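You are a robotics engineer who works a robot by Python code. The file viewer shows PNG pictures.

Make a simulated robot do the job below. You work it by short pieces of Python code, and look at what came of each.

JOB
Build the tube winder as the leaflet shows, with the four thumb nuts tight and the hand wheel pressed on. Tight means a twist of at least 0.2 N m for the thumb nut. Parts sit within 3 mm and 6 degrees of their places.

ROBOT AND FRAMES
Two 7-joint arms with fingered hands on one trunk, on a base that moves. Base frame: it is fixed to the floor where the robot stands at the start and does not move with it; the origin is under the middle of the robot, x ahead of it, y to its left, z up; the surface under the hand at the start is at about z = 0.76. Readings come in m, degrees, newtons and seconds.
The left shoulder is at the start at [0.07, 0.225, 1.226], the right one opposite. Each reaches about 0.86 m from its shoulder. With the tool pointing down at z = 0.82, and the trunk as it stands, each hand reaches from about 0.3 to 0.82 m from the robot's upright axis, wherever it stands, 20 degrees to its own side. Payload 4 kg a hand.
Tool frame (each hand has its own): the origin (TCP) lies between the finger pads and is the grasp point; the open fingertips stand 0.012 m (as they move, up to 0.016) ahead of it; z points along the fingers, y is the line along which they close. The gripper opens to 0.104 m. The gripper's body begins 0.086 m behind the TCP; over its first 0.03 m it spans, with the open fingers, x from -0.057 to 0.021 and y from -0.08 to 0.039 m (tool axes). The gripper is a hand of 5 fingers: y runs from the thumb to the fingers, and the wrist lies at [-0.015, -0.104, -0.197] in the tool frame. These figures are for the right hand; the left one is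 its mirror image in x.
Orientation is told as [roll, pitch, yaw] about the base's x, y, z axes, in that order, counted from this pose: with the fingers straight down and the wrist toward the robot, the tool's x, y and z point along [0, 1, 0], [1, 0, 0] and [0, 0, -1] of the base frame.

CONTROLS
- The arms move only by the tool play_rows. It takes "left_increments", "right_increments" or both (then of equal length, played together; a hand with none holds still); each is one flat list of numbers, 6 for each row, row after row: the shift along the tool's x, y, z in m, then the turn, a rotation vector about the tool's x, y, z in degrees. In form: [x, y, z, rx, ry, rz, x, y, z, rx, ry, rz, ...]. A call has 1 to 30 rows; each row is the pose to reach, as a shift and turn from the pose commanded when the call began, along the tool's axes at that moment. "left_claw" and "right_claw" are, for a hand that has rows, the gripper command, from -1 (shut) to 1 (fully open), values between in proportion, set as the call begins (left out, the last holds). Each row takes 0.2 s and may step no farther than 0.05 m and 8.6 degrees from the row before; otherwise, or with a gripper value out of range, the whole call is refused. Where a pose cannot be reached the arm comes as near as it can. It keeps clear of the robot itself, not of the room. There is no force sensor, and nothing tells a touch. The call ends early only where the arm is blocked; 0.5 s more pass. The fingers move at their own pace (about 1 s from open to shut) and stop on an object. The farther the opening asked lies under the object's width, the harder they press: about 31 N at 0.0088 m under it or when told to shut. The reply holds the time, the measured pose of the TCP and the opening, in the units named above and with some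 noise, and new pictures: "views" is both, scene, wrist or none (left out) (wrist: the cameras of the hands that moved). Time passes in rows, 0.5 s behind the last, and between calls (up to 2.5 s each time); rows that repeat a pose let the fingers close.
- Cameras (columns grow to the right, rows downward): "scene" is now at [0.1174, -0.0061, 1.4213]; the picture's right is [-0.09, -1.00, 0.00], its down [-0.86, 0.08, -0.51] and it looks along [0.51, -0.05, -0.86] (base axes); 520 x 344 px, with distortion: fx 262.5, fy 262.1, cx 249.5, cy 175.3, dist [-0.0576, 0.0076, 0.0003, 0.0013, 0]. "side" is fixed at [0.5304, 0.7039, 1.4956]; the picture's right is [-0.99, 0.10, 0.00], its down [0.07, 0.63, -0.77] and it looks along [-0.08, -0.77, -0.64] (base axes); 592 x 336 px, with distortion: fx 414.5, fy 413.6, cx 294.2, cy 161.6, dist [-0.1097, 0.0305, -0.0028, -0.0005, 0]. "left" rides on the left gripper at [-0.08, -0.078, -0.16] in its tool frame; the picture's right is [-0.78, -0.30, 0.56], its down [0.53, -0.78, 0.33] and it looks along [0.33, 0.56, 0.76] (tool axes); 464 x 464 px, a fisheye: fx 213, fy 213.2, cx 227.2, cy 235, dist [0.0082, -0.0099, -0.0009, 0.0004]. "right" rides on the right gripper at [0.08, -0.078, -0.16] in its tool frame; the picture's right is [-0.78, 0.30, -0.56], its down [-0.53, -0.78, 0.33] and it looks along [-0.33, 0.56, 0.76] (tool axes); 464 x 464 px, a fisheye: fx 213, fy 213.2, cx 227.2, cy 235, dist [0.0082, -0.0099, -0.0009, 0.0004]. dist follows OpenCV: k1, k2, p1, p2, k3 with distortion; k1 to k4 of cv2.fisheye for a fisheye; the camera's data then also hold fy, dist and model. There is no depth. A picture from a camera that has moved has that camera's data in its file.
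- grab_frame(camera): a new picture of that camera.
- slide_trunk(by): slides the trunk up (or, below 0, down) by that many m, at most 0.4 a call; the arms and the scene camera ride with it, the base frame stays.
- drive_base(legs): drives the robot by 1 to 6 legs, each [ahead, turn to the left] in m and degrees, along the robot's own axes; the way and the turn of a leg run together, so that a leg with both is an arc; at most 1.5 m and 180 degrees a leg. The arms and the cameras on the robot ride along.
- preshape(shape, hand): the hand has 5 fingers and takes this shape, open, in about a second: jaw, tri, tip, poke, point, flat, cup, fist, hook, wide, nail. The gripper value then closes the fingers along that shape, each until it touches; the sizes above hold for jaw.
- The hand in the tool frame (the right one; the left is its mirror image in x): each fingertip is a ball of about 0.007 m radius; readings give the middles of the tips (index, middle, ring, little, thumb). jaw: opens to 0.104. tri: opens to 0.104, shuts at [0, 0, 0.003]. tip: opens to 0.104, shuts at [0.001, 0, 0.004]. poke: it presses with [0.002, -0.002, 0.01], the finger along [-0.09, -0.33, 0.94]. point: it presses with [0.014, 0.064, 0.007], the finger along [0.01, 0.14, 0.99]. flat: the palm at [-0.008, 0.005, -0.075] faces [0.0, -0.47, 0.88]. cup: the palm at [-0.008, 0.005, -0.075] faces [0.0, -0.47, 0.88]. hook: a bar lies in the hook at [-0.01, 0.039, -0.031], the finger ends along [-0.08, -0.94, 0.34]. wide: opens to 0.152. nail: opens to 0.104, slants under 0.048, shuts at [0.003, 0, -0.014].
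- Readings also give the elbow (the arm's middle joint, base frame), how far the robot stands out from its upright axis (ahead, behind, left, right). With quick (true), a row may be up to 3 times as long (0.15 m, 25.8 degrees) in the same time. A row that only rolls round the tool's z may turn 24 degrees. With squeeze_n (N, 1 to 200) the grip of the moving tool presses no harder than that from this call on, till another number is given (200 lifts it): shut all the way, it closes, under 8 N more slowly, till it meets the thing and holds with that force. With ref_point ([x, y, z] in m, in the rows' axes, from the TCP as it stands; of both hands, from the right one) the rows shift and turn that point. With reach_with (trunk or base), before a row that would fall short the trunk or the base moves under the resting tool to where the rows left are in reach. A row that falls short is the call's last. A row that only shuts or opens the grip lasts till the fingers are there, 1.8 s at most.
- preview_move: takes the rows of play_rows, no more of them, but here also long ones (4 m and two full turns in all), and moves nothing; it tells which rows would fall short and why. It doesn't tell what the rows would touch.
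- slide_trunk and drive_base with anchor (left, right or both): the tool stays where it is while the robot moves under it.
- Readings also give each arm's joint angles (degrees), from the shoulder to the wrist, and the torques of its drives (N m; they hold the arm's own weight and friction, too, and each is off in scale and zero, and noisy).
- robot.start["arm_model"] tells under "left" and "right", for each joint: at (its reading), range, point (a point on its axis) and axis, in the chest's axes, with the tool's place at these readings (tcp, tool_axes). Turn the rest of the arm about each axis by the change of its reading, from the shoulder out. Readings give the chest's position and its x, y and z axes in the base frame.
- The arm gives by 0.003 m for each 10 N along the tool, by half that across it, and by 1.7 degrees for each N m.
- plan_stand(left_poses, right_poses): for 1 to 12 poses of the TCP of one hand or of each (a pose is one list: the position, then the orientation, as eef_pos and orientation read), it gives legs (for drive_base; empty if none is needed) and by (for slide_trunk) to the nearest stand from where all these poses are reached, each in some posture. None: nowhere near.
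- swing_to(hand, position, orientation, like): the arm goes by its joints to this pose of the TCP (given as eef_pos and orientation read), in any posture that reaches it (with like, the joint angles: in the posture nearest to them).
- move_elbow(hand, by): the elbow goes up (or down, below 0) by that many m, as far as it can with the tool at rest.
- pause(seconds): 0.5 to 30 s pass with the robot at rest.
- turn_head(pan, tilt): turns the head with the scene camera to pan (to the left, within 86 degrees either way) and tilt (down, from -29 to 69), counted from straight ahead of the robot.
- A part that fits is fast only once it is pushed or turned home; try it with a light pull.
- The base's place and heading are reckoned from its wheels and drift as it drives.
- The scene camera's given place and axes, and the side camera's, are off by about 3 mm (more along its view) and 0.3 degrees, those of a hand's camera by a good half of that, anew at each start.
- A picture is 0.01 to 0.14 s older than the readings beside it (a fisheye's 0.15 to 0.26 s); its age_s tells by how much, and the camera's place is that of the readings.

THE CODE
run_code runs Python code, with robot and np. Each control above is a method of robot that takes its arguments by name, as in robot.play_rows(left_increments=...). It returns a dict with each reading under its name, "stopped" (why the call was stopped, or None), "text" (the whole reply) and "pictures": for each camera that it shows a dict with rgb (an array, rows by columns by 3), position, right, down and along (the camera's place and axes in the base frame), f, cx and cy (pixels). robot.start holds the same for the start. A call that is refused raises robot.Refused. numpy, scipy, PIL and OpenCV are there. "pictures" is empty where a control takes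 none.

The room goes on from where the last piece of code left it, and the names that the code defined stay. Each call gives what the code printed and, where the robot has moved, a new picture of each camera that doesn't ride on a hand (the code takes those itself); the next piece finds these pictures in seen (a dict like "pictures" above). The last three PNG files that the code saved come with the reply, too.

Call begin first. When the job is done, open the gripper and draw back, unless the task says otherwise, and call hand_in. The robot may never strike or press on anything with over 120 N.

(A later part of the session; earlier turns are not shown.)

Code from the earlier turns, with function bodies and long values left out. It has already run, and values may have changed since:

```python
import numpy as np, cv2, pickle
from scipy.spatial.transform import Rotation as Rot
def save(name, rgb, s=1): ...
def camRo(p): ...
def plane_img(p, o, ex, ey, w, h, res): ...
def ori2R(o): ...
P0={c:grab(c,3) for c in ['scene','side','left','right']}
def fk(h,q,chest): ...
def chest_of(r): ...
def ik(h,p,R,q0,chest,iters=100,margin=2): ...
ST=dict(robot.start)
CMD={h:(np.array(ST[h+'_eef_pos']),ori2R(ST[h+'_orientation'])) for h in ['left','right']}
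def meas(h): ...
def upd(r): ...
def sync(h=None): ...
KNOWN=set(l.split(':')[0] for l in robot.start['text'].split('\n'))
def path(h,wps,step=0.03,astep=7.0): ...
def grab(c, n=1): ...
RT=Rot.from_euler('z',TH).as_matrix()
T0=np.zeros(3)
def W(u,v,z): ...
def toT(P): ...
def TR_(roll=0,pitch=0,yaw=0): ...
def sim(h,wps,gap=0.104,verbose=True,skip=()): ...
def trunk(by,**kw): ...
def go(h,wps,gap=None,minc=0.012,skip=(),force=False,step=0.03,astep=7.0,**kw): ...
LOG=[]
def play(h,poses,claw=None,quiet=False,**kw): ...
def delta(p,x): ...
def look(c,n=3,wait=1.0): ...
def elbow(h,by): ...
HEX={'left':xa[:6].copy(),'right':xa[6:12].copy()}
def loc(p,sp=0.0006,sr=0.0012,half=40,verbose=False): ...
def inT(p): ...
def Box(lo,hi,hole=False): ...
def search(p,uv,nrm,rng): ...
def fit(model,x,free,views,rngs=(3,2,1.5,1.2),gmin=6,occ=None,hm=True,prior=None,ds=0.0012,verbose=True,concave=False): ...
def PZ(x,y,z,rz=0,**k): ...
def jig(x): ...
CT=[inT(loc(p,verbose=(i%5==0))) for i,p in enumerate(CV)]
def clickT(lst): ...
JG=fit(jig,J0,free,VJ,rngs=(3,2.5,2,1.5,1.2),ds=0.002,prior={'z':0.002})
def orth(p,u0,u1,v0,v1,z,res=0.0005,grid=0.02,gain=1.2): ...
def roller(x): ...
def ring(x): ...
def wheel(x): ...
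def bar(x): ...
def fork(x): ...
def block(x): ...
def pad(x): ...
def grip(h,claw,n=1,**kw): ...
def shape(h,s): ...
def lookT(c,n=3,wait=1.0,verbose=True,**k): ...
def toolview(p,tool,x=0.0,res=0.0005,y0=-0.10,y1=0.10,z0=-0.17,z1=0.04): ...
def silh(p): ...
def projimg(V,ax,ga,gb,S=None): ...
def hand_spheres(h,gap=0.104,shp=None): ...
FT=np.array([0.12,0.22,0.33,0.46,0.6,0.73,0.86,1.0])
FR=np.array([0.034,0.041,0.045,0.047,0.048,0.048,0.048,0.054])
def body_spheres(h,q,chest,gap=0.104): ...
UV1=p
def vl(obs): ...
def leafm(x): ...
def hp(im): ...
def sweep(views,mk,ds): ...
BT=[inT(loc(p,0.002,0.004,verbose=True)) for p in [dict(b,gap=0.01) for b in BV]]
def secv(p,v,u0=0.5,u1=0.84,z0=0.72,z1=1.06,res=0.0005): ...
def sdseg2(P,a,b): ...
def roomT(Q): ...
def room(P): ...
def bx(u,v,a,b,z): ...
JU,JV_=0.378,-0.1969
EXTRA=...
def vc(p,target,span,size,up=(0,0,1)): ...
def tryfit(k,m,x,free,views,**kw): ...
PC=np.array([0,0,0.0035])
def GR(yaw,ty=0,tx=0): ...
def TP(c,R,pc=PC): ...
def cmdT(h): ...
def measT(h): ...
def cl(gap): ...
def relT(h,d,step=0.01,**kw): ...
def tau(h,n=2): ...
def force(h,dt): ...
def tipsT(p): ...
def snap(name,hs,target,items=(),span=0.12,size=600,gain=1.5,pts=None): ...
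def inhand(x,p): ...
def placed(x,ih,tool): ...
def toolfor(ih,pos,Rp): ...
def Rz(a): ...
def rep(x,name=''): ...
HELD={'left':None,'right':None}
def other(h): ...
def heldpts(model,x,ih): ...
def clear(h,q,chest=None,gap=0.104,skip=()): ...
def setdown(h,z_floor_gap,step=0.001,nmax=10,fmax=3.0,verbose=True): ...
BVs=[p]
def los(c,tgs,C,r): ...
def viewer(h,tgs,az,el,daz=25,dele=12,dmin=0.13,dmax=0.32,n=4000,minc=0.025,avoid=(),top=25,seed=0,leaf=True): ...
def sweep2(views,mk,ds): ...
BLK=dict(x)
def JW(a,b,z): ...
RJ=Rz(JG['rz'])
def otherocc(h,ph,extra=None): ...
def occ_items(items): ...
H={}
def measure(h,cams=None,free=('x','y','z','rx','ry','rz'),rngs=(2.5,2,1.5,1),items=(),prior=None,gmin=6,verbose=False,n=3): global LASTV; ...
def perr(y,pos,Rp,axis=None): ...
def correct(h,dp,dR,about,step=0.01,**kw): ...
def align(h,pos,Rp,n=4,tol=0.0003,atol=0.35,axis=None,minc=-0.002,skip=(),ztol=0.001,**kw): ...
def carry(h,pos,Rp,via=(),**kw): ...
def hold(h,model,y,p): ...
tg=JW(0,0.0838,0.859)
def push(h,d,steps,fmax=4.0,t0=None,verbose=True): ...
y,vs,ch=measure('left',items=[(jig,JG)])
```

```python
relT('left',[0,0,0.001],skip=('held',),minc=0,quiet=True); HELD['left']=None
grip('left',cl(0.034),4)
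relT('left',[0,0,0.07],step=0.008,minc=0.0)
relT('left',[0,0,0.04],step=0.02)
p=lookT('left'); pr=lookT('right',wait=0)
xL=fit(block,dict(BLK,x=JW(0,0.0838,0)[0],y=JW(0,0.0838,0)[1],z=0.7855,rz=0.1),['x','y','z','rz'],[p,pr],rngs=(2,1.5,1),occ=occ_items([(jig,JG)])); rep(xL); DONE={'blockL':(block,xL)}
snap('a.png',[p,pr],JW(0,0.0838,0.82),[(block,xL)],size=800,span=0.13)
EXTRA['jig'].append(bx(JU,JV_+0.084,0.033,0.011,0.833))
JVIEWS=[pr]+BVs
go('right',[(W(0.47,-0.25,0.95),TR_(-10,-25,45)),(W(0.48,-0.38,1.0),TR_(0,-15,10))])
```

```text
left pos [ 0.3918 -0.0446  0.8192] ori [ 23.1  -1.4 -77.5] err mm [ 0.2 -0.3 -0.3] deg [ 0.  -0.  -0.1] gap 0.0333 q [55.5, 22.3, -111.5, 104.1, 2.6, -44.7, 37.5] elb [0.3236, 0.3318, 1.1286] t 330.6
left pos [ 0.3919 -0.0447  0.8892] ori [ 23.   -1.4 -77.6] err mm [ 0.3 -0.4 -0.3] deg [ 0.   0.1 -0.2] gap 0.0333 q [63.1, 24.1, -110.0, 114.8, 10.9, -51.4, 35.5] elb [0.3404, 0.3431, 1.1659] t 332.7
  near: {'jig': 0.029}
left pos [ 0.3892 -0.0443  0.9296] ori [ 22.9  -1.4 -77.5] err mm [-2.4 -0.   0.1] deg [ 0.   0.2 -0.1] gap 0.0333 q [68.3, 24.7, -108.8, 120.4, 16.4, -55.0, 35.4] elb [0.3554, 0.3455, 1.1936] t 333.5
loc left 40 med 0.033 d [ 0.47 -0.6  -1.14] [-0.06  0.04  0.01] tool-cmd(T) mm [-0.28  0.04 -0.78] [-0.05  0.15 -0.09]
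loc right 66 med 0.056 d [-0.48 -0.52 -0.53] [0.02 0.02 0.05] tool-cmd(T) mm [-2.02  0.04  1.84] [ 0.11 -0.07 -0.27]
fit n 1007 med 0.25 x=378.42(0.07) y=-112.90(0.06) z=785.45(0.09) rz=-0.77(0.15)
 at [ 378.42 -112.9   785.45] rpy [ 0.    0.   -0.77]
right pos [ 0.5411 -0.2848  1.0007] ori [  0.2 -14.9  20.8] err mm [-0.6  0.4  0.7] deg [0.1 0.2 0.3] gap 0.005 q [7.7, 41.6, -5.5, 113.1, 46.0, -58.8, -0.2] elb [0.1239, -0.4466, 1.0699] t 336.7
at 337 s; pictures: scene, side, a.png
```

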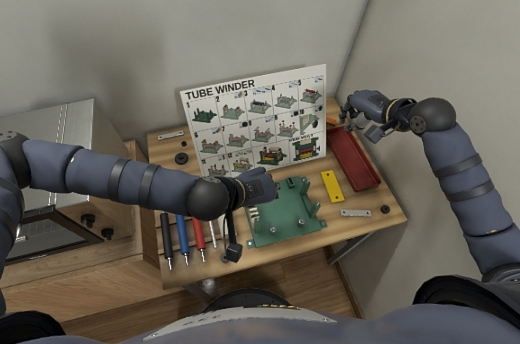

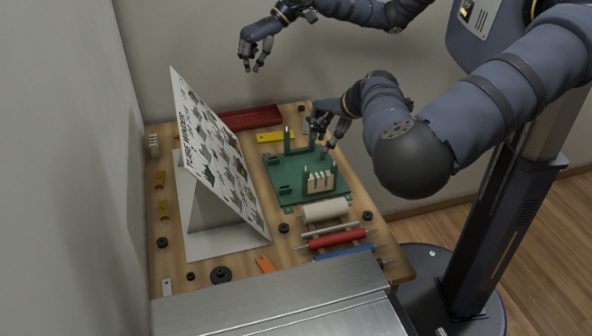

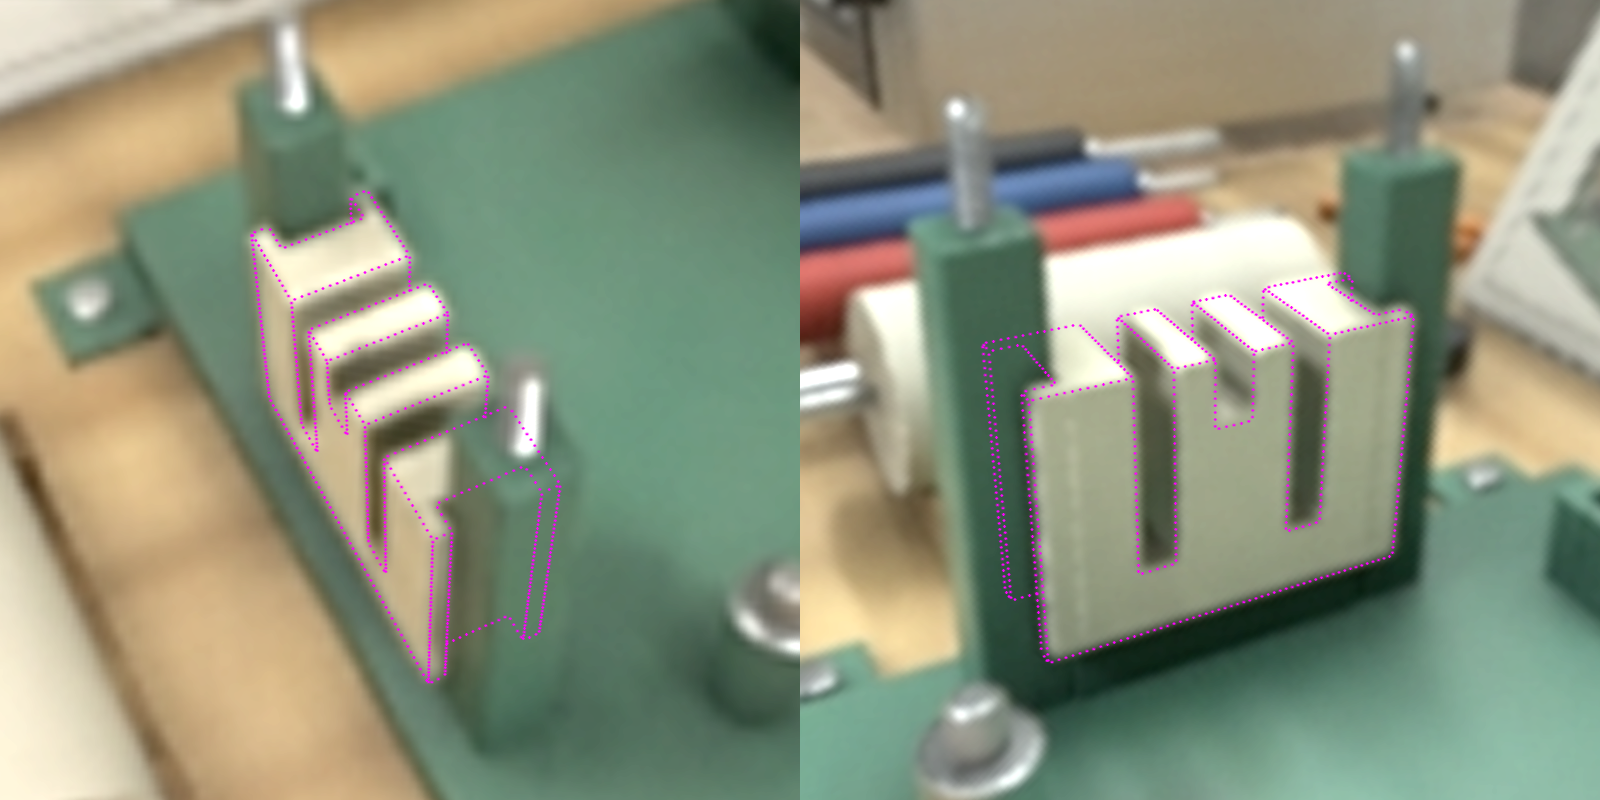

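```python
EXTRA['blockB']=[bx(0.768,-0.417,0.011,0.033,0.808)]
def hclr(h,t,R,gap,shp='tip',keys=('back','rwall','leaf','gus','oven','tray')):
    S=hand_spheres(h,gap,shp); C=S[:,:3]@R.T+t; d=roomT(C); return {k:float((d[k]-S[:,3]).min()) for k in keys}
def gsearch(h,c,yaws,gap,tys=range(-45,46,3),txs=(0,),shp='tip',lifts=(0,0.012),top=4,keys=('back','rwall','leaf','gus','oven','tray')):
    out=[]
    for yaw in yaws:
        for ty in tys:
            for tx in txs:
                R=GR(yaw,ty,tx); t=np.array(c)-R@PC; ds=[hclr(h,t+[0,0,l],R,gap,shp,keys) for l in lifts]; d={k:min(x[k] for x in ds) for k in ds[0]}
                out.append((min(d.values()),yaw,ty,tx,{k:round(v*1000) for k,v in d.items() if v<0.03},np.round(t+R@(np.array([0.015 if h=='left' else -0.015,-0.104,-0.197])),3)))
    out.sort(key=lambda o:-o[0])
    for o in out[:top]: print('  ',h,round(o[0]*1000,1),*o[1:])
    return out
for nm,c,ax in [('pad1',(0.761,-0.169,0.7685),91),('pad2',(0.764,-0.286,0.7685),82)]:
    for h in ['left','right']:
        for dl in (0,10,20):
            print(nm,'dev',dl); gsearch(h,c,[ax+s*dl+k for s in(-1,1) for k in (0,-180)],0.074,tys=np.arange(-30,31,1.5),txs=(-3,0,3),top=1)
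print('nut3')
for h in ['left','right']: gsearch(h,(0.769,-0.059,0.7685),range(-180,180,10),0.036,top=5)
print('blockB')
for h in ['left','right']: gsearch(h,(0.768,-0.417,0.797),[90,-90],0.074,txs=(-8,0,8),top=4)
print('fork2')
for h in ['left','right']: gsearch(h,(0.684,-0.489,0.768),[138,-42],0.036,top=3); gsearch(h,(0.684,-0.489,0.768),[48,-132],0.076,top=3)
```

```text
pad1 dev 0
   left -6.3 91 -18.0 -3 {'back': -6, 'leaf': -6, 'gus': 15} [ 0.687 -0.284  0.949]
pad1 dev 10
   left -1.6 -99 16.5 -3 {'back': 6, 'leaf': 2, 'gus': -2} [ 0.737 -0.05   0.959]
pad1 dev 20
   left 14.1 -109 27.0 -3 {'back': 20, 'leaf': 14, 'gus': 14} [ 0.725 -0.036  0.948]
pad1 dev 0
   right -3.6 91 -9.0 -3 {'back': -3, 'leaf': -4} [ 0.746 -0.284  0.963]
pad1 dev 10
   right 4.6 101 -15.0 -3 {'back': 5, 'leaf': 5, 'gus': 24} [ 0.746 -0.288  0.96 ]
pad1 dev 20
   right 11.8 111 -18.0 0 {'back': 12, 'leaf': 16, 'gus': 12} [ 0.754 -0.283  0.964]
pad2 dev 0
   left 1.8 -98 16.5 -3 {'back': 3, 'leaf': 2, 'gus': 26} [ 0.738 -0.167  0.959]
pad2 dev 10
   left 13.7 -108 24.0 -3 {'back': 14, 'leaf': 15, 'gus': 15} [ 0.735 -0.157  0.952]
pad2 dev 20
   left 8.4 -118 25.5 -3 {'back': 12, 'gus': 8} [ 0.753 -0.151  0.95 ]
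pad2 dev 0
   right -1.6 -98 24.0 -3 {'back': 0, 'leaf': -2, 'gus': 17} [ 0.685 -0.161  0.94 ]
pad2 dev 10
   right 3.8 -108 30.0 0 {'back': 6, 'leaf': 4, 'gus': 20} [ 0.688 -0.152  0.935]
pad2 dev 20
   right 4.7 102 -18.0 -3 {'back': 6, 'leaf': 5} [ 0.741 -0.408  0.958]
nut3
   left 11.8 -120 27 0 {'back': 12, 'gus': 13} [0.754 0.07  0.954]
   left 11.5 -110 27 0 {'back': 13, 'gus': 11} [0.732 0.065 0.954]
   left 11.2 -120 30 0 {'back': 16, 'gus': 11} [0.745 0.075 0.95 ]
   left 10.4 -110 24 0 {'back': 10, 'gus': 15} [0.741 0.062 0.958]
   left 10.4 -100 30 0 {'back': 13, 'leaf': 30, 'gus': 10} [0.701 0.059 0.95 ]
   right 14.6 110 -30 0 {'back': 17, 'leaf': 17, 'gus': 15} [ 0.723 -0.187  0.95 ]
   right 13.5 110 -27 0 {'back': 13, 'leaf': 17, 'gus': 19} [ 0.732 -0.183  0.954]
   right 11.8 120 -27 0 {'back': 12, 'gus': 16} [ 0.754 -0.188  0.954]
   right 11.6 120 -30 0 {'back': 16, 'gus': 12} [ 0.745 -0.193  0.95 ]
   right 10.4 110 -24 0 {'back': 10, 'leaf': 18, 'gus': 24} [ 0.741 -0.18   0.958]
blockB
   left 29.2 90 -33 8 {'back': 29, 'leaf': 29} [ 0.646 -0.498  0.97 ]
   left 29.0 90 -30 8 {'back': 29} [ 0.655 -0.497  0.976]
   left 28.1 90 -36 8 {'back': 29, 'leaf': 28} [ 0.638 -0.499  0.963]
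   left 27.4 90 -39 8 {'back': 29, 'rwall': 29, 'leaf': 27} [ 0.63  -0.5    0.956]
   right 28.4 90 -45 8 {'back': 28, 'leaf': 29} [ 0.637 -0.499  0.962]
   right 24.9 90 -42 8 {'back': 25} [ 0.645 -0.498  0.969]
   right 21.5 90 -39 8 {'back': 22} [ 0.653 -0.497  0.975]
   right 18.1 90 -36 8 {'back': 18} [ 0.662 -0.496  0.981]
fork2
   left 1.9 -42 12 0 {'rwall': 25, 'leaf': 9, 'tray': 2} [ 0.589 -0.439  0.967]
   left 1.2 -42 9 0 {'rwall': 28, 'leaf': 1, 'tray': 3} [ 0.596 -0.432  0.968]
   left 0.9 -42 15 0 {'rwall': 22, 'leaf': 16, 'tray': 1} [ 0.582 -0.447  0.966]
   left -7.0 -132 -3 0 {'back': -7, 'rwall': 21, 'leaf': 12, 'gus': 28, 'tray': -7} [ 0.773 -0.429  0.967]
   left -7.8 -132 0 0 {'back': 1, 'rwall': 24, 'leaf': 8, 'gus': 18, 'tray': -8} [ 0.765 -0.422  0.968]
   left -8.5 48 -27 0 {'rwall': -4, 'leaf': 24, 'tray': -9} [ 0.537 -0.496  0.94 ]
   right -1.7 -42 24 0 {'rwall': -1, 'leaf': 2, 'tray': -2} [ 0.543 -0.49   0.945]
   right -3.2 -42 -3 0 {'rwall': 25, 'leaf': -3, 'gus': 14, 'tray': 8} [ 0.604 -0.423  0.969]
   right -4.9 -42 27 0 {'rwall': -4, 'leaf': 11, 'tray': -5} [ 0.537 -0.497  0.94 ]
   right -3.9 -132 9 0 {'back': 0, 'rwall': 28, 'leaf': 13, 'tray': -4} [ 0.719 -0.381  0.964]
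   right -4.7 -132 12 0 {'back': 8, 'rwall': 29, 'leaf': 8, 'gus': 29, 'tray': -5} [ 0.712 -0.374  0.961]
   right -5.5 -132 15 0 {'back': 15, 'leaf': 3, 'gus': 19, 'tray': -6} [ 0.704 -0.367  0.958]
at 337 s; pictures: none, as the robot has not moved
```

```python
sd=inT(dict(grab('side',3),RT=RT,T0=T0))
def secy(p,y,x0=-0.3,x1=0.3,z0=0.2,z1=1.3,res=0.0012):
    img=np.ascontiguousarray(np.clip(255*(plane_img(p,np.array([x1,y,z1]),np.array([-1,0,0]),np.array([0,0,-1]),x1-x0,z1-z0,res)/255*1.6)**0.7,0,255).astype(np.uint8))
    for u in np.arange(x0,x1+1e-6,0.05):
        cv2.putText(img,'%d'%round(u*100),(int((x1-u)/res)-8,12),0,0.4,(0,255,255),1)
        for z in np.arange(z0,z1+1e-6,0.05): cv2.drawMarker(img,(int(round((x1-u)/res)),int(round((z1-z)/res))),(0,255,255),cv2.MARKER_CROSS,5,1)
    for z in np.arange(z0,z1+1e-6,0.1): cv2.putText(img,'%d'%round(z*100),(0,int((z1-z)/res)+4),0,0.4,(0,255,255),1)
    return img
sb=grab('side',3)
save('a.png',np.hstack([secy(sb,0.08),secy(P0['side'],0.08),secy(sb,-0.08)]))
def tablem(x): return [Box([x['u0'],x['v0'],-0.02],[x['u1'],x['v1'],0])]
TB=fit(tablem,PZ(0,0,0.761,0,u0=0.251,u1=0.801,v0=-0.565,v1=0.173),['u0','v0','v1','rz'],CT+[UV1],rngs=(4,3,2,1.5),ds=0.006)
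def traym(x): return [Box([-x['a'],-x['b'],0],[x['a'],x['b'],x['h']]),Box([-x['a']+.003,-x['b']+.003,0.003],[x['a']-.003,x['b']-.003,x['h']],True)]
save('b.png',np.hstack([orth(CT[10],0.40,0.80,-0.58,-0.38,0.785,0.0005),orth(BT[2],0.40,0.80,-0.58,-0.38,0.785,0.0005),orth(CT[16],0.40,0.80,-0.58,-0.38,0.785,0.0005),orth(CT[2],0.40,0.80,-0.58,-0.38,0.785,0.0005)]))
```

```text
fit n 3461 med 0.37 u0=253.12(0.08) v0=-565.03(0.19) v1=170.60(0.18) rz=0.05(0.02)
at 337 s; pictures: a.png, b.png
```

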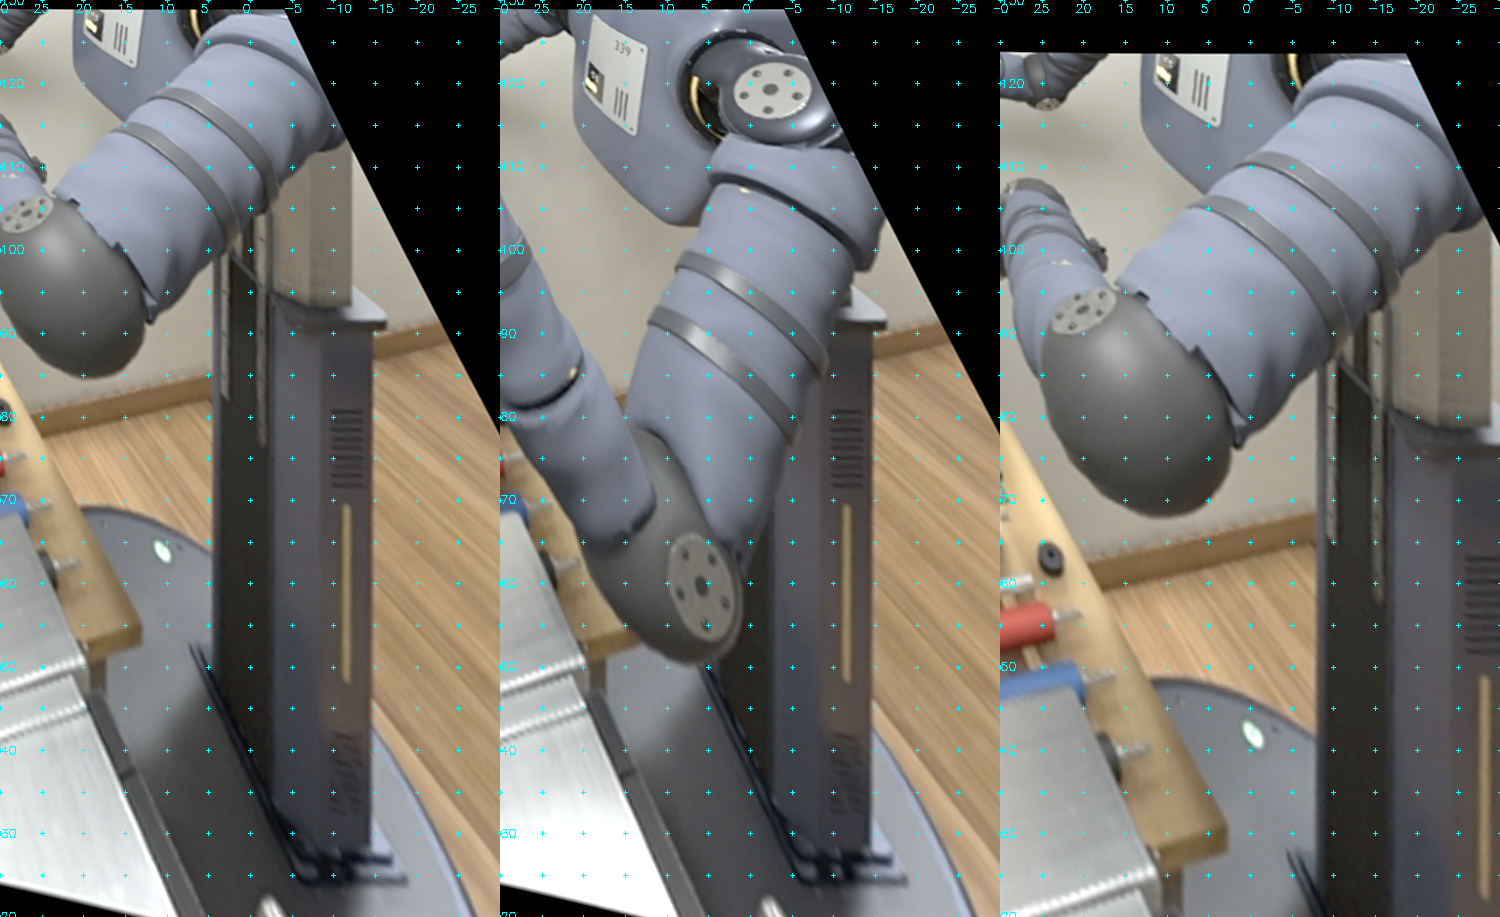

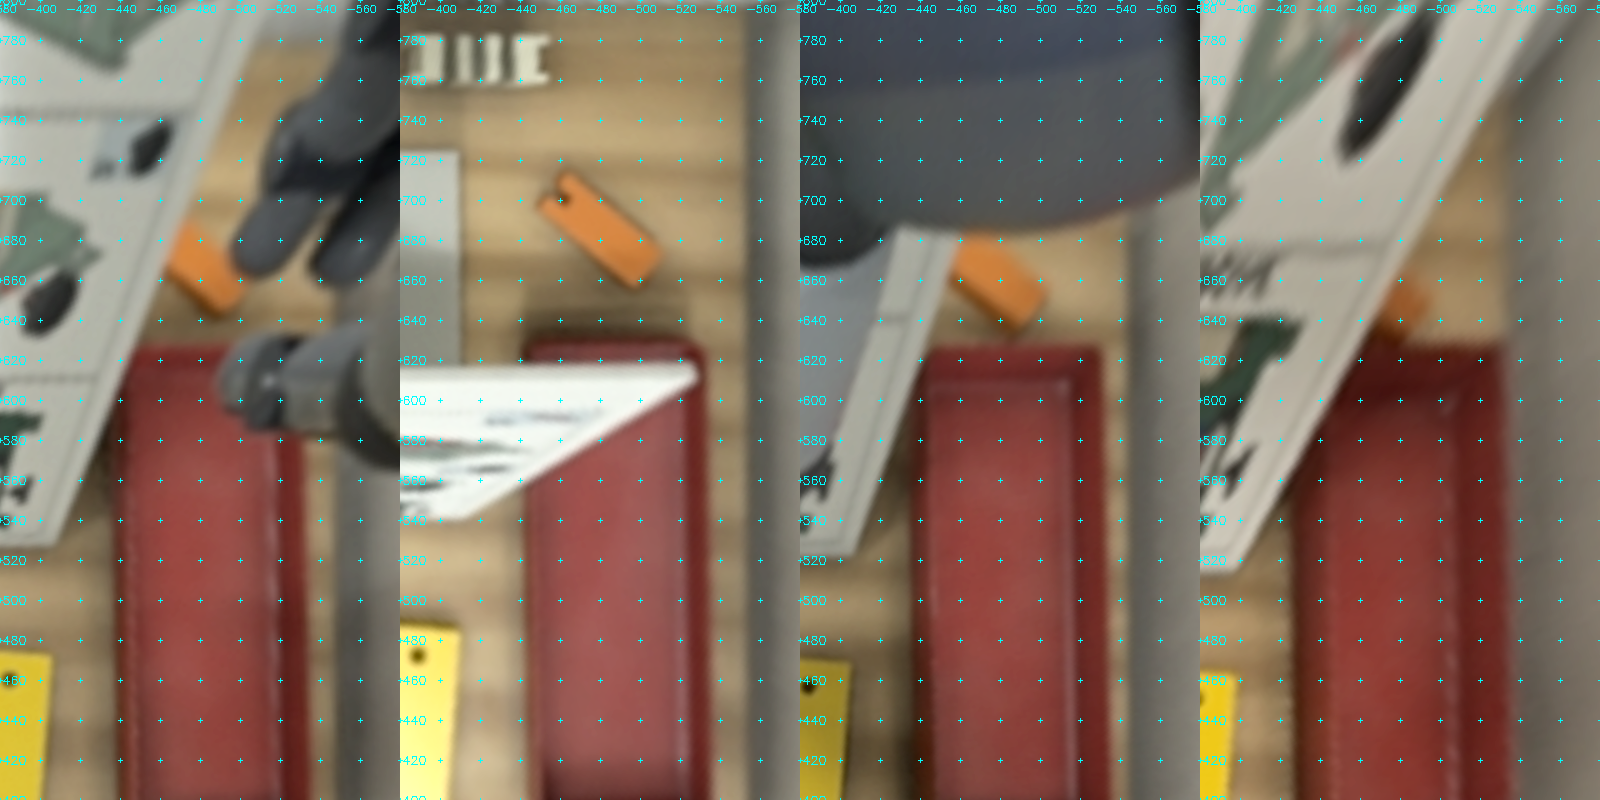

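```python
EXTRA['tray']=[([0.40,-0.537,0.76],[0.631,-0.438,0.789])]
KEYS=('back','rwall','leaf','gus','oven','tray')
def chestT(ub,vb,phi,z): return np.array([ub,vb,z]),Rz(phi)
def armclr(h,t,R,ch,n=72):
    sg=1 if h=='left' else -1; sh=ch[0]+ch[1]@np.array([0.07,0.225*sg,0]); b=t+R@np.array([0.015*sg,-0.104,-0.197])
    d=b-sh; L=np.linalg.norm(d); l1,l2=0.331,0.310
    if L>0.63: return -1,None
    d/=L; a=(l1*l1-l2*l2+L*L)/(2*L); rr=np.sqrt(l1*l1-a*a); e1=np.cross(d,[0,0,1]); e1/=np.linalg.norm(e1); e2=np.cross(e1,d)
    th=np.linspace(-np.pi/2,np.pi/2,n); E=sh+a*d+rr*(np.cos(th)[:,None]*e2+np.sin(th)[:,None]*e1)
    C=b+FT[None,:,None]*(E[:,None]-b); dd=roomT(C); c=np.min([(dd[k]-FR).min(1) for k in KEYS],0); i=c.argmax()
    return c[i],E[i]
def wsearch(h,c,yaws,gap,stands,tys,txs=(-3,0,3),top=4,lifts=(0,0.012),zs=(1.22,1.30,1.38)):
    hs=[]
    for yaw in yaws:
        for ty in tys:
            for tx in txs:
                R=GR(yaw,ty,tx); t=np.array(c)-R@PC; hs.append((min(min(hclr(h,t+[0,0,l],R,gap).values()) for l in lifts),yaw,ty,tx,t,R))
    hs.sort(key=lambda o:-o[0]); out=[]
    for hc,yaw,ty,tx,t,R in hs[:25]:
        for s in stands:
            for z in zs:
                ac,E=armclr(h,t,R,chestT(*s,z)); out.append((min(hc,ac),round(hc*1000),round(ac*1000),yaw,ty,tx,s,z,None if E is None else np.round(E,3)))
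    out.sort(key=lambda o:-(o[0]+0.0001*min(o[1]+o[2],40)))
    for o in out[:top]: print('  ',h,*o[1:])
    return out
def stand(vb,phi,m=0.018): 
    return (round(0.253-m+0.055*np.cos(np.radians(phi))-0.08*abs(np.sin(np.radians(phi))),3),vb,phi)
SL=[stand(v,-45) for v in (-0.15,-0.2,-0.24)]; SR=[stand(v,45) for v in (-0.15,-0.2)]
print(SL,SR)
for nm,c,gap in [('pad2',(0.763,-0.286,0.7685),0.074),('pad1',(0.759,-0.169,0.7685),0.074),('nut3',(0.769,-0.059,0.7685),0.036)]:
    print(nm)
    for y in (-105,-110,-115,-120): wsearch('left',c,[y],gap,SL,np.arange(12,36,1.5),top=1)
    for y in (100,105,110,115,120): wsearch('right',c,[y],gap,SR,-np.arange(9,36,1.5),top=1)
```

```text
[(np.float64(0.217), -0.15, -45), (np.float64(0.217), -0.2, -45), (np.float64(0.217), -0.24, -45)] [(np.float64(0.217), -0.15, 45), (np.float64(0.217), -0.2, 45)]
pad2
   left 10 13 -105 21.0 -3 (np.float64(0.217), -0.24, -45) 1.22 [ 0.735 -0.013  1.228]
   left 13 17 -110 22.5 -3 (np.float64(0.217), -0.2, -45) 1.38 [ 0.733 -0.104  1.259]
   left 10 19 -115 22.5 -3 (np.float64(0.217), -0.15, -45) 1.22 [ 0.712 -0.201  1.258]
   left 7 18 -120 25.5 -3 (np.float64(0.217), -0.15, -45) 1.38 [ 0.705 -0.167  1.255]
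   right 3 16 100 -15.0 -3 (np.float64(0.217), -0.15, 45) 1.22 [ 0.734 -0.371  1.268]
   right 8 16 105 -18.0 -3 (np.float64(0.217), -0.15, 45) 1.22 [ 0.733 -0.374  1.266]
   right 14 14 110 -22.5 -3 (np.float64(0.217), -0.15, 45) 1.3 [ 0.736 -0.366  1.26 ]
   right 16 16 115 -22.5 3 (np.float64(0.217), -0.15, 45) 1.3 [ 0.734 -0.377  1.274]
   right 13 19 120 -27.0 -3 (np.float64(0.217), -0.2, 45) 1.22 [ 0.714 -0.469  1.252]
pad1
   left 10 20 -105 16.5 -3 (np.float64(0.217), -0.15, -45) 1.38 [0.724 0.034 1.258]
   left 16 19 -110 21.0 -3 (np.float64(0.217), -0.15, -45) 1.3 [0.731 0.073 1.243]
   left 20 19 -115 24.0 -3 (np.float64(0.217), -0.2, -45) 1.22 [0.728 0.04  1.252]
   left 17 20 -120 24.0 3 (np.float64(0.217), -0.15, -45) 1.3 [0.725 0.087 1.239]
   right 4 19 100 -12.0 -3 (np.float64(0.217), -0.15, 45) 1.38 [ 0.718 -0.176  1.25 ]
   right 9 19 105 -15.0 -3 (np.float64(0.217), -0.2, 45) 1.38 [ 0.717 -0.211  1.258]
   right 12 18 110 -18.0 0 (np.float64(0.217), -0.15, 45) 1.22 [ 0.725 -0.118  1.225]
   right 11 19 115 -19.5 3 (np.float64(0.217), -0.15, 45) 1.38 [ 0.72  -0.171  1.258]
   right 5 18 120 -19.5 3 (np.float64(0.217), -0.15, 45) 1.38 [ 0.694 -0.399  1.245]
nut3
   left 12 61 -105 28.5 -3 (np.float64(0.217), -0.15, -45) 1.22 [0.599 0.238 1.179]
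   left 12 53 -110 27.0 -3 (np.float64(0.217), -0.15, -45) 1.22 [0.585 0.244 1.16 ]
   left 14 47 -115 28.5 -3 (np.float64(0.217), -0.15, -45) 1.22 [0.587 0.242 1.159]
   left 14 41 -120 30.0 -3 (np.float64(0.217), -0.15, -45) 1.22 [0.576 0.244 1.143]
   right 5 6 100 -22.5 -3 (np.float64(0.217), -0.15, 45) 1.22 [ 0.745 -0.183  1.263]
   right 9 8 105 -24.0 0 (np.float64(0.217), -0.15, 45) 1.3 [ 0.742 -0.169  1.267]
   right 12 12 110 -25.5 0 (np.float64(0.217), -0.15, 45) 1.3 [ 0.738 -0.156  1.265]
   right 14 16 115 -28.5 -3 (np.float64(0.217), -0.2, 45) 1.22 [ 0.734 -0.194  1.256]
   right 16 19 120 -27.0 3 (np.float64(0.217), -0.15, 45) 1.22 [ 0.725 -0.126  1.264]
at 337 s; pictures: none, as the robot has not moved
```

```python
def swiv(h,q,ch): return fk(h,q,ch)[2][3]
errs=[]
for h,q0,ch,c0,poses,q1,stp in LOG:
    if np.abs(np.array(q1)-q0).max()<8: continue
    q=np.array(q0,float)
    for p_,R_ in poses: q,e=ik(h,p_,R_,q,ch,margin=0.5)
    errs.append((h,np.round(np.linalg.norm(swiv(h,q,ch)-swiv(h,q1,ch))*1000),np.round(np.linalg.norm(swiv(h,q0,ch)-swiv(h,q1,ch))*1000),np.round((swiv(h,q1,ch)-swiv(h,q,ch))[2]*1000),len(poses),q0,q1))
for e in errs: print(*e)
```

```text
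ght 1.0 46.0 1.0 4 [30.2, 33.6, -44.7, 82.9, 8.0, -76.1, 43.6] [33.2, 40.7, -37.6, 98.8, 19.6, -79.9, 40.5]
right 2.0 115.0 -2.0 6 [33.2, 40.7, -37.6, 98.8, 19.6, -79.9, 40.5] [55.1, 31.4, -36.3, 84.1, 22.2, -92.1, 33.2]
right 2.0 106.0 -0.0 4 [55.1, 31.4, -36.3, 84.1, 22.2, -92.1, 33.2] [69.3, 18.1, -40.6, 46.9, 14.8, -72.9, 31.6]
right 16.0 124.0 12.0 3 [69.3, 18.1, -40.6, 46.9, 14.8, -72.9, 31.6] [84.2, 2.1, -43.1, 1.1, 8.0, -56.7, 42.3]
right 119.0 104.0 -87.0 2 [84.2, 2.1, -43.1, 1.1, 8.0, -56.7, 42.3] [70.5, 14.1, -39.8, 43.6, 7.7, -78.3, 41.0]
right 2.0 72.0 -2.0 5 [70.5, 14.1, -39.8, 43.6, 7.7, -78.3, 41.0] [68.8, 1.8, -42.8, 48.5, 1.3, -89.3, 51.5]
right 3.0 204.0 0.0 6 [68.8, 1.8, -42.8, 48.5, 1.3, -89.3, 51.5] [51.8, 33.9, -33.5, 87.4, 19.0, -81.7, 29.8]
left 4.0 184.0 -3.0 10 [70.6, 64.3, -84.2, 136.7, 24.6, -75.3, 80.5] [63.2, 32.4, -84.1, 67.3, 28.7, -59.1, 80.1]
left 3.0 124.0 2.0 6 [63.2, 32.4, -84.1, 67.3, 28.7, -59.1, 80.1] [53.7, 52.7, -88.7, 95.7, 11.0, -44.0, 81.4]
left 2.0 22.0 -0.0 5 [53.7, 52.7, -88.7, 95.7, 11.0, -44.0, 81.4] [48.9, 55.0, -88.8, 114.8, 14.2, -67.0, 90.4]
left 4.0 73.0 3.0 4 [48.9, 55.0, -88.8, 114.8, 14.2, -67.0, 90.4] [46.7, 42.4, -91.5, 119.7, 9.1, -83.6, 97.3]
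left 2.0 122.0 -1.0 6 [46.7, 42.4, -91.5, 119.7, 9.1, -83.6, 97.3] [48.8, 21.2, -89.9, 112.8, 12.2, -97.9, 98.4]
left 2.0 66.0 -1.0 4 [48.8, 21.2, -89.9, 112.8, 12.2, -97.9, 98.4] [52.8, 10.5, -90.3, 100.6, 15.9, -87.4, 86.9]
left 3.0 45.0 1.0 4 [52.8, 10.5, -90.3, 100.6, 15.9, -87.4, 86.9] [51.3, 2.8, -93.5, 95.4, 11.1, -71.1, 85.0]
left 3.0 84.0 -1.0 6 [51.3, 2.8, -93.5, 95.4, 11.1, -71.1, 85.0] [51.9, 17.4, -88.9, 111.2, 15.1, -94.1, 90.4]
left 0.0 34.0 -0.0 3 [51.9, 17.3, -89.0, 111.1, 15.1, -94.1, 90.3] [52.3, 11.4, -94.5, 100.1, -0.4, -89.0, 94.6]
left 2.0 23.0 2.0 4 [52.3, 11.4, -94.4, 100.1, -0.5, -89.0, 94.7] [50.1, 14.4, -100.1, 106.5, -11.8, -69.4, 100.5]
left 8.0 152.0 3.0 7 [50.1, 14.4, -100.1, 106.5, -11.8, -69.5, 100.5] [23.8, 6.9, -91.4, 106.0, -45.3, -114.8, 82.4]
left 91.0 91.0 -33.0 4 [23.8, 6.9, -91.4, 106.0, -45.2, -114.8, 82.4] [8.0, 14.1, -60.1, 113.4, -37.5, -103.0, 55.5]
left 2.0 73.0 -1.0 4 [8.0, 14.2, -60.2, 113.4, -37.7, -103.0, 55.8] [16.0, 4.3, -39.6, 104.4, -23.4, -112.4, 53.2]
left 8.0 99.0 4.0 10 [15.9, 4.3, -39.8, 104.5, -23.5, -112.3, 53.3] [19.8, 21.2, -43.5, 109.5, 20.6, -72.1, 15.0]
left 2.0 26.0 -1.0 4 [19.7, 21.2, -43.5, 109.6, 20.6, -72.0, 15.2] [24.6, 20.2, -51.5, 107.9, 34.3, -69.0, -2.7]
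left 0.0 137.0 0.0 8 [24.6, 20.2, -51.4, 107.9, 34.4, -69.0, -2.6] [0.1, 29.8, -26.7, 116.0, 5.0, -58.2, 30.0]
left 0.0 108.0 -0.0 5 [0.0, 29.8, -26.7, 116.0, 5.0, -58.2, 30.0] [-5.4, 12.2, -34.5, 137.4, -32.9, -83.8, 39.7]
left 2.0 76.0 -0.0 4 [-5.3, 12.2, -34.5, 137.3, -32.8, -83.7, 39.6] [-5.7, 24.4, -15.5, 143.2, -10.8, -82.6, 36.3]
right 1.0 148.0 -1.0 6 [46.6, 24.7, -19.4, 87.3, 9.5, -84.6, 19.1] [18.0, 30.2, -11.2, 109.6, 20.8, -73.8, 19.6]
right 1.0 73.0 1.0 4 [18.0, 30.2, -11.3, 109.5, 20.8, -73.9, 19.6] [3.4, 30.5, -13.7, 111.3, 12.7, -61.1, 18.7]
right 2.0 13.0 1.0 4 [3.5, 30.5, -13.7, 111.3, 12.7, -61.1, 18.7] [1.3, 31.8, -19.9, 115.3, 21.7, -51.7, 11.5]
right 5.0 69.0 -3.0 4 [1.3, 31.8, -19.8, 115.2, 21.9, -51.6, 11.5] [-1.9, 44.0, -27.0, 117.0, 55.4, -34.3, -5.2]
right 2.0 207.0 -0.0 7 [-1.8, 44.1, -27.0, 117.0, 55.5, -34.4, -5.2] [-28.3, 14.5, -1.2, 125.8, -1.6, -29.6, 5.6]
right 47.0 179.0 7.0 5 [-28.3, 14.5, -1.2, 125.8, -1.6, -29.7, 5.6] [4.0, 12.5, -10.2, 105.6, -16.1, -71.4, 12.6]
right 1.0 113.0 1.0 9 [3.9, 12.6, -10.1, 105.6, -15.8, -71.2, 12.5] [16.5, 28.5, -14.0, 98.5, 52.7, -75.5, -33.4]
right 2.0 7.0 1.0 3 [16.4, 28.4, -14.0, 98.5, 52.6, -75.5, -33.3] [17.6, 28.1, -20.8, 101.2, 59.3, -80.1, -44.6]
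right 5.0 113.0 1.0 6 [17.6, 28.1, -20.7, 101.2, 59.3, -80.1, -44.6] [8.1, 10.9, -23.8, 112.7, 20.0, -73.1, 0.3]
right 3.0 89.0 1.0 7 [8.1, 10.9, -23.8, 112.7, 20.0, -73.1, 0.3] [-0.9, 22.8, -1.1, 125.4, 21.5, -64.2, 5.3]
right 0.0 108.0 0.0 3 [-0.9, 22.8, -1.2, 125.4, 21.5, -64.3, 5.3] [17.4, 15.5, -15.6, 124.7, 14.8, -99.4, 14.3]
left 2.0 82.0 -1.0 10 [14.1, 52.9, -42.5, 143.2, -5.5, -87.6, 70.1] [25.6, 41.0, -52.6, 109.7, -14.9, -19.9, 60.5]
right 1.0 33.0 0.0 2 [17.6, 15.4, -15.6, 124.8, 14.8, -99.6, 14.4] [11.7, 16.2, -16.4, 121.1, 12.7, -90.2, 13.7]
left 4.0 48.0 3.0 2 [25.6, 41.0, -52.6, 109.7, -15.0, -19.9, 60.6] [23.9, 32.6, -47.3, 102.0, -20.9, -4.9, 59.6]
right 3.0 106.0 2.0 5 [11.7, 16.2, -16.5, 121.1, 12.7, -90.2, 13.7] [30.8, 17.2, -10.4, 113.9, 21.8, -97.5, 9.6]
left 3.0 109.0 2.0 6 [23.8, 32.6, -47.2, 102.1, -20.9, -5.1, 59.5] [45.1, 40.0, -54.7, 107.4, -6.4, 1.0, 65.7]
right 3.0 50.0 2.0 5 [30.6, 16.5, -9.8, 113.9, 21.2, -97.6, 8.8] [32.9, 25.4, -17.2, 114.0, 27.7, -94.0, -12.7]
right 2.0 45.0 1.0 5 [32.8, 25.4, -17.2, 114.0, 27.7, -93.9, -12.6] [36.1, 33.0, -24.8, 114.1, 32.7, -89.4, -34.9]
right 2.0 40.0 2.0 5 [36.1, 33.0, -24.7, 114.1, 32.7, -89.4, -34.8] [40.5, 39.4, -32.6, 114.1, 37.2, -85.1, -58.7]
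right 2.0 34.0 1.0 5 [40.5, 39.4, -32.5, 114.1, 37.2, -85.1, -58.6] [45.2, 44.4, -40.2, 114.3, 39.9, -80.9, -83.4]
right 18.0 189.0 5.0 22 [45.2, 44.4, -40.2, 114.3, 39.9, -80.9, -83.2] [29.9, 12.2, -6.7, 114.0, 17.6, -99.4, 34.5]
right 55.0 2.0 9.0 5 [30.0, 12.2, -6.7, 114.0, 17.6, -99.4, 34.3] [29.8, 12.5, -6.8, 114.3, 18.0, -99.5, 64.7]
right 55.0 2.0 9.0 5 [29.8, 12.5, -6.8, 114.3, 18.0, -99.5, 64.5] [29.9, 12.8, -7.0, 114.0, 18.3, -99.3, 95.1]
right 2.0 133.0 -1.0 13 [29.9, 12.8, -7.0, 114.0, 18.3, -99.2, 94.9] [37.7, 36.0, -28.1, 114.2, 35.0, -87.2, 27.8]
left 7.0 119.0 4.0 19 [45.1, 40.0, -54.6, 107.4, -6.5, 0.9, 65.7] [25.1, 31.1, -82.8, 125.8, -0.6, -84.2, 67.3]
left 3.0 112.0 -2.0 12 [25.1, 31.1, -82.8, 125.9, -0.6, -84.2, 67.2] [30.1, 49.4, -61.4, 112.7, 3.6, -68.9, 76.8]
left 1.0 51.0 -0.0 4 [48.1, 52.8, -84.0, 112.8, 6.1, -68.1, 90.3] [48.3, 44.0, -83.4, 90.7, -4.4, -63.3, 93.6]
left 2.0 53.0 -1.0 3 [48.3, 44.1, -83.4, 90.8, -4.5, -63.4, 93.7] [55.6, 37.0, -80.5, 70.4, 17.5, -52.0, 81.4]
left 2.0 59.0 0.0 4 [55.6, 37.0, -80.5, 70.5, 17.5, -52.0, 81.4] [54.1, 47.2, -79.5, 97.9, -1.0, -64.0, 90.9]
left 1.0 56.0 1.0 4 [54.1, 47.1, -79.5, 97.7, -0.9, -63.9, 90.8] [50.8, 37.7, -79.0, 77.1, -38.8, -53.1, 112.3]
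left 3.0 29.0 3.0 2 [53.2, 34.8, -79.6, 70.0, -38.8, -49.4, 114.1] [50.8, 39.5, -80.4, 81.2, -38.0, -55.9, 111.8]
left 2.0 55.0 -2.0 5 [50.8, 39.5, -80.4, 81.2, -38.0, -55.9, 111.8] [57.5, 47.6, -81.4, 96.8, 6.9, -58.8, 85.2]
left 2.0 80.0 0.0 6 [57.8, 47.5, -81.4, 96.6, 7.8, -58.9, 84.6] [57.2, 33.7, -85.6, 64.9, 32.7, -44.5, 67.4]
left 3.0 36.0 2.0 3 [56.0, 32.4, -84.6, 62.8, 31.9, -43.6, 67.0] [60.9, 37.0, -84.3, 72.5, 35.8, -51.0, 65.7]
right 2.0 105.0 -1.0 5 [31.9, 23.9, -15.9, 114.1, 26.6, -94.1, 16.1] [17.1, 36.4, 3.5, 108.8, 49.9, -72.6, -8.9]
left 2.0 237.0 -1.0 18 [61.1, 37.2, -84.2, 72.9, 36.1, -51.4, 65.5] [53.3, -4.1, -88.7, 92.5, 15.7, -104.2, 98.1]
left 9.0 55.0 -6.0 6 [53.3, -4.1, -88.7, 92.5, 15.7, -104.2, 98.1] [44.0, -5.0, -93.5, 77.6, 6.9, -89.7, 100.1]
left 3.0 31.0 3.0 4 [45.0, -4.5, -91.3, 82.2, 7.5, -93.9, 98.4] [50.1, -4.1, -87.4, 91.2, 12.0, -103.1, 96.1]
left 1.0 142.0 0.0 7 [50.1, -4.1, -87.4, 91.1, 12.0, -103.1, 96.1] [55.6, 20.2, -91.1, 104.9, 27.9, -57.6, 63.8]
left 2.0 68.0 -1.0 10 [55.6, 20.1, -91.0, 104.9, 27.9, -57.7, 63.9] [63.1, 9.8, -109.8, 94.5, 19.9, -43.8, 30.8]
right 11.0 123.0 -5.0 9 [17.0, 36.4, 3.5, 108.7, 49.9, -72.4, -9.0] [-4.6, 27.2, -12.8, 87.7, 91.2, -18.2, -84.1]
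left 1.0 66.0 0.0 5 [59.5, 8.7, -110.5, 89.8, 15.9, -41.2, 31.6] [70.7, 10.9, -107.0, 103.7, 27.2, -50.3, 30.3]
left 2.0 88.0 0.0 4 [70.7, 10.9, -107.0, 103.7, 27.2, -50.3, 30.3] [66.1, 25.4, -108.5, 118.5, 15.3, -52.8, 35.6]
right 7.0 44.0 -2.0 9 [-4.5, 27.3, -12.8, 87.9, 90.9, -18.2, -83.6] [4.0, 26.3, -20.9, 87.8, 102.1, -43.1, -105.6]
left 2.0 43.0 -1.0 9 [55.5, 22.3, -111.5, 104.1, 2.6, -44.7, 37.5] [63.1, 24.1, -110.0, 114.8, 10.9, -51.4, 35.5]
right 10.0 96.0 -7.0 9 [4.0, 26.2, -20.9, 87.7, 102.0, -43.0, -105.6] [7.7, 41.6, -5.5, 113.1, 46.0, -58.8, -0.2]
at 337 s; pictures: none, as the robot has not moved
```

```python
lib13 = r'''
def baseT():
    x,y,hd=ST['robot x, y, heading']; b=toT([x,y,0]); return b[0],b[1],hd-np.degrees(np.arctan2(RT[1,0],RT[0,0]))
def base_clear(u,v,phi):
    legs=[np.hypot(u-a,v-b)-0.27-0.015 for a,b in [(0.295,0.155),(0.295,-0.55)]]
    cab=np.hypot(max(0.33-u,0),max(0.215-v,0))-0.27
    col=0.253-max(u+x*np.cos(np.radians(phi))-y*np.sin(np.radians(phi)) for x,y in [(-0.055,0.08),(-0.055,-0.08),(-0.15,0.08),(-0.15,-0.08)])
    return dict(legs=min(legs),cab=cab,skirt=v+0.555-0.27,col=col)
def simbase(legs,qs=None,z=None,verbose=True):
    u,v,phi=baseT(); z=z or ST['chest position'][2]; worst={}
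    for a,t in legs:
        n=int(max(abs(a)/0.02,abs(t)/4,1))
        for k in range(n):
            phi+=t/n/2; u+=a/n*np.cos(np.radians(phi)); v+=a/n*np.sin(np.radians(phi)); phi+=t/n/2
            ch=(W(u,v,z),RT@Rz(phi)); d=base_clear(u,v,phi)
            for h in ['left','right']:
                C,r=body_spheres(h,(qs or {}).get(h,ST[h+'_joint angles']),ch,ST[h+'_finger_gap'])
                for kk,vv in room(C).items(): d[h[0]+'_'+kk]=(vv-r).min()
            for kk,vv in d.items(): worst[kk]=min(worst.get(kk,9),vv)
    if verbose: print('end',np.round([u,v,phi],3),{k:round(float(x),3) for k,x in worst.items() if x<0.08})
    return worst
def drive(legs,**kw):
    r=upd(robot.drive_base(legs=[[float(a),float(t)] for a,t in legs],**kw)); upd(robot.pause(seconds=1.0)); sync()
    print('stopped:',r['stopped'],'base',np.round(baseT(),4),[l for l in r['text'].split('\n') if l.split(':')[0] not in KNOWN and l.strip()])
def rebase(views):
    "views: pairs (given pose in the reading frame, seen pose in the table frame); refit the reading frame to the table"
    global RT,T0
    A=np.array([Rot.from_matrix(g[1].T@s[1]).as_rotvec()[2] for g,s in views]); RT=Rot.from_euler('z',A.mean()).as_matrix()
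    T=np.array([g[0]-RT@s[0] for g,s in views]); T0=T.mean(0); T0[2]=0
    print('frame: yaw',np.round(np.degrees(A),2),'shift',np.round(T*1000,1),'base',np.round(baseT(),4))
def relocal(cams,half=70,keep=None):
    out=list(keep or [])
    for i,c in enumerate(cams):
        p=look(c,3,1.0 if i==0 else 0); R=p['tool'][1]; g=delta(p,np.r_[R@HEX[c][:3],R@HEX[c][3:]])
        q=loc(p,0.02,0.03,half); q=loc(q,0.02,0.03,40,True)
        if q['nobs']>=25: s=inT(q); out.append(((g['position'],camRo(g)),(s['position'],camRo(s))))
    if out: rebase(out)
    return out
'''
open('lib13.py','w').write(lib13); exec(lib13)
print(baseT())
wr=[(np.array([0.45,-0.2,1.06]),ori2R([0,-20,30])),(np.array([0.36,-0.06,1.06]),ori2R([0,-25,45]))]
wl=[(np.array([0.45,0.18,1.03]),ori2R([10,-10,-40])),(np.array([0.46,0.24,1.05]),ori2R([0,-15,-10]))]
ql,_,_=sim('left',wl)
_q=ST['left_joint angles']; ST['left_joint angles']=list(ql); qr,_,_=sim('right',wr); ST['left_joint angles']=_q
u0,v0,ph0=baseT(); tgt=(0.212,-0.17); hd=np.degrees(np.arctan2(tgt[1]-v0,tgt[0]-u0)); L=np.hypot(tgt[0]-u0,tgt[1]-v0)
legs=[[0,hd-ph0],[L,0],[0,-45-hd]]; print(legs)
simbase(legs,{'left':ql,'right':qr},1.40);
```

```text
(np.float64(0.0013697916292007806), np.float64(0.0002523309187782409), np.float64(-10.600000000000001))
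sim left q [ 72.  77. -94. 138.  20. -54.  75.] emax 0.0 {'oven': 0.073, 'jig': 0.069} elbow [0.1587 0.5425 1.2797]
sim right q [-10.  -0.  -6. 144.  36. -82. -28.] emax 0.0254 {'rwall': 0.056} elbow [ 0.0351 -0.2216  0.9812]
[[0, np.float64(-28.34859810768777)], [np.float64(0.27083378825693716), 0], [0, np.float64(-6.051401892312228)]]
end [  0.212  -0.17  -45.   ] {'legs': 0.02, 'col': 0.023, 'l_back': 0.039, 'r_rwall': 0.025}
at 337 s; pictures: none, as the robot has not moved
```

```python
ch=chest_of(ST); res=[]
for x in (0.38,0.42):
  for y in (-0.10,-0.04,0.02):
    for z in (0.98,1.03):
      for o in [(0,-25,30),(0,-40,45),(20,-30,45),(0,-50,35)]:
        w=[(np.array([x,y,z]),ori2R(o))]; ST['left_joint angles']=list(ql); q,e,wr_=sim('right',w,verbose=False); ST['left_joint angles']=_q
        if e>0.001 or q[3]>138: continue
        c=[]
        for zz in (1.19,1.44):
            C,r=body_spheres('right',q,(W(0.212,-0.17,zz),RT@Rz(-45)),0.01); c.append({k:float((v-r).min()) for k,v in room(C).items()})
        m={k:min(a[k] for a in c) for k in c[0]}; k=min(m,key=m.get); res.append((round(m[k],3),k,round(min(wr_.values()),3),x,y,z,o,np.round(q)))
res.sort(key=lambda r:-min(r[0],r[2]))
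for r in res[:8]: print(r)
```

```text
(0.066, 'rwall', 0.068, 0.42, 0.02, 1.03, (0, -50, 35), array([-16.,  10., -30., 129.,   9., -23.,  -8.]))
(0.087, 'rwall', 0.064, 0.38, 0.02, 1.03, (0, -40, 45), array([-12.,  18., -32., 136.,  18., -39.,  -8.]))
(0.064, 'rwall', 0.066, 0.42, 0.02, 1.03, (0, -25, 30), array([  2.,   9., -40., 134.,  -5., -69.,  14.]))
(0.063, 'jig', 0.067, 0.38, 0.02, 1.03, (0, -50, 35), array([-24.,  11., -31., 133.,   6., -20.,  -9.]))
(0.059, 'tray', 0.066, 0.38, 0.02, 0.98, (0, -25, 30), array([-12.,   9., -39., 133., -11., -57.,  10.]))
(0.059, 'rwall', 0.065, 0.42, 0.02, 1.03, (0, -40, 45), array([ -5.,  18., -31., 131.,  22., -40.,  -7.]))
(0.056, 'tray', 0.063, 0.38, 0.02, 0.98, (0, -40, 45), array([-15.,  19., -32., 129.,  21., -29., -13.]))
(0.056, 'leaf', 0.067, 0.42, 0.02, 0.98, (0, -25, 30), array([ -5.,   8., -37., 128.,  -6., -58.,  10.]))
at 337 s; pictures: none, as the robot has not moved
```

```python
trunk(0.10)
dz=np.array([0,0,0.10])
go('left',[(a+dz,b) for a,b in wl]); elbow('left',-0.10)
go('right',[(np.array([0.45,-0.16,1.12]),ori2R([0,-25,30])),(np.array([0.40,-0.01,1.13]),ori2R([0,-30,35]))])
w=simbase(legs)
if min(w.values())>0.015:
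    drive(legs[:1])
    print(simbase(legs[1:],verbose=True)['legs'])
    save('a.png',np.hstack([grab('left')['rgb'],grab('right')['rgb']]),1.6)
```

```text
left pos [ 0.3918 -0.0432  1.0292] ori [ 22.9  -1.4 -77.5] err mm [ 0.2  1.1 -0.3] deg [ 0.   0.2 -0.1] gap 0.0333 q [68.7, 24.7, -108.7, 120.7, 16.8, -55.2, 35.4] elb [0.3556, 0.3465, 1.2916] t 338.5
right pos [ 0.5417 -0.2858  1.0997] ori [ -0.  -15.   20.8] err mm [-0.  -0.6 -0.3] deg [-0.   0.   0.2] gap 0.005 q [7.8, 41.2, -5.1, 113.3, 45.9, -59.4, -0.7] elb [0.1228, -0.4417, 1.1644] t 338.5
chest [0.0008, 0.0008, 1.4083] [-0.905, 0.035]
left pos [0.4589 0.2399 1.1509] ori [ -0.  -15.  -10.1] err mm [-1.1 -0.1  0.9] deg [ 0.   0.  -0.1] gap 0.0333 q [69.3, 77.3, -91.2, 138.3, 20.2, -54.3, 74.3] elb [0.1558, 0.5423, 1.3776] t 341.7
left pos [0.4589 0.24   1.1509] ori [ -0.  -15.1 -10.4] err mm [-1.1  0.   0.9] deg [-0.  -0.1 -0.4] gap 0.0333 q [14.2, 66.6, -28.9, 138.3, 26.1, -62.4, 52.0] elb [0.1215, 0.5239, 1.2747] t 343.7
{}
right pos [ 0.3997 -0.0091  1.1293] ori [  0. -30.  35.] err mm [-0.3  0.9 -0.7] deg [ 0. -0. -0.] gap 0.005 q [-8.1, 13.2, -31.3, 139.0, 5.3, -58.0, 2.8] elb [0.041, -0.2915, 1.0898] t 346.8
end [  0.212  -0.17  -45.   ] {'legs': 0.02, 'col': 0.023, 'l_back': 0.04, 'r_rwall': 0.058}
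stopped: None base [  0.0011   0.0025 -38.7   ] []
end [  0.212  -0.167 -44.751] {'legs': 0.018, 'col': 0.023, 'l_back': 0.04, 'r_rwall': 0.061}
0.0178843790088188
at 350 s; pictures: scene, side, a.png
```

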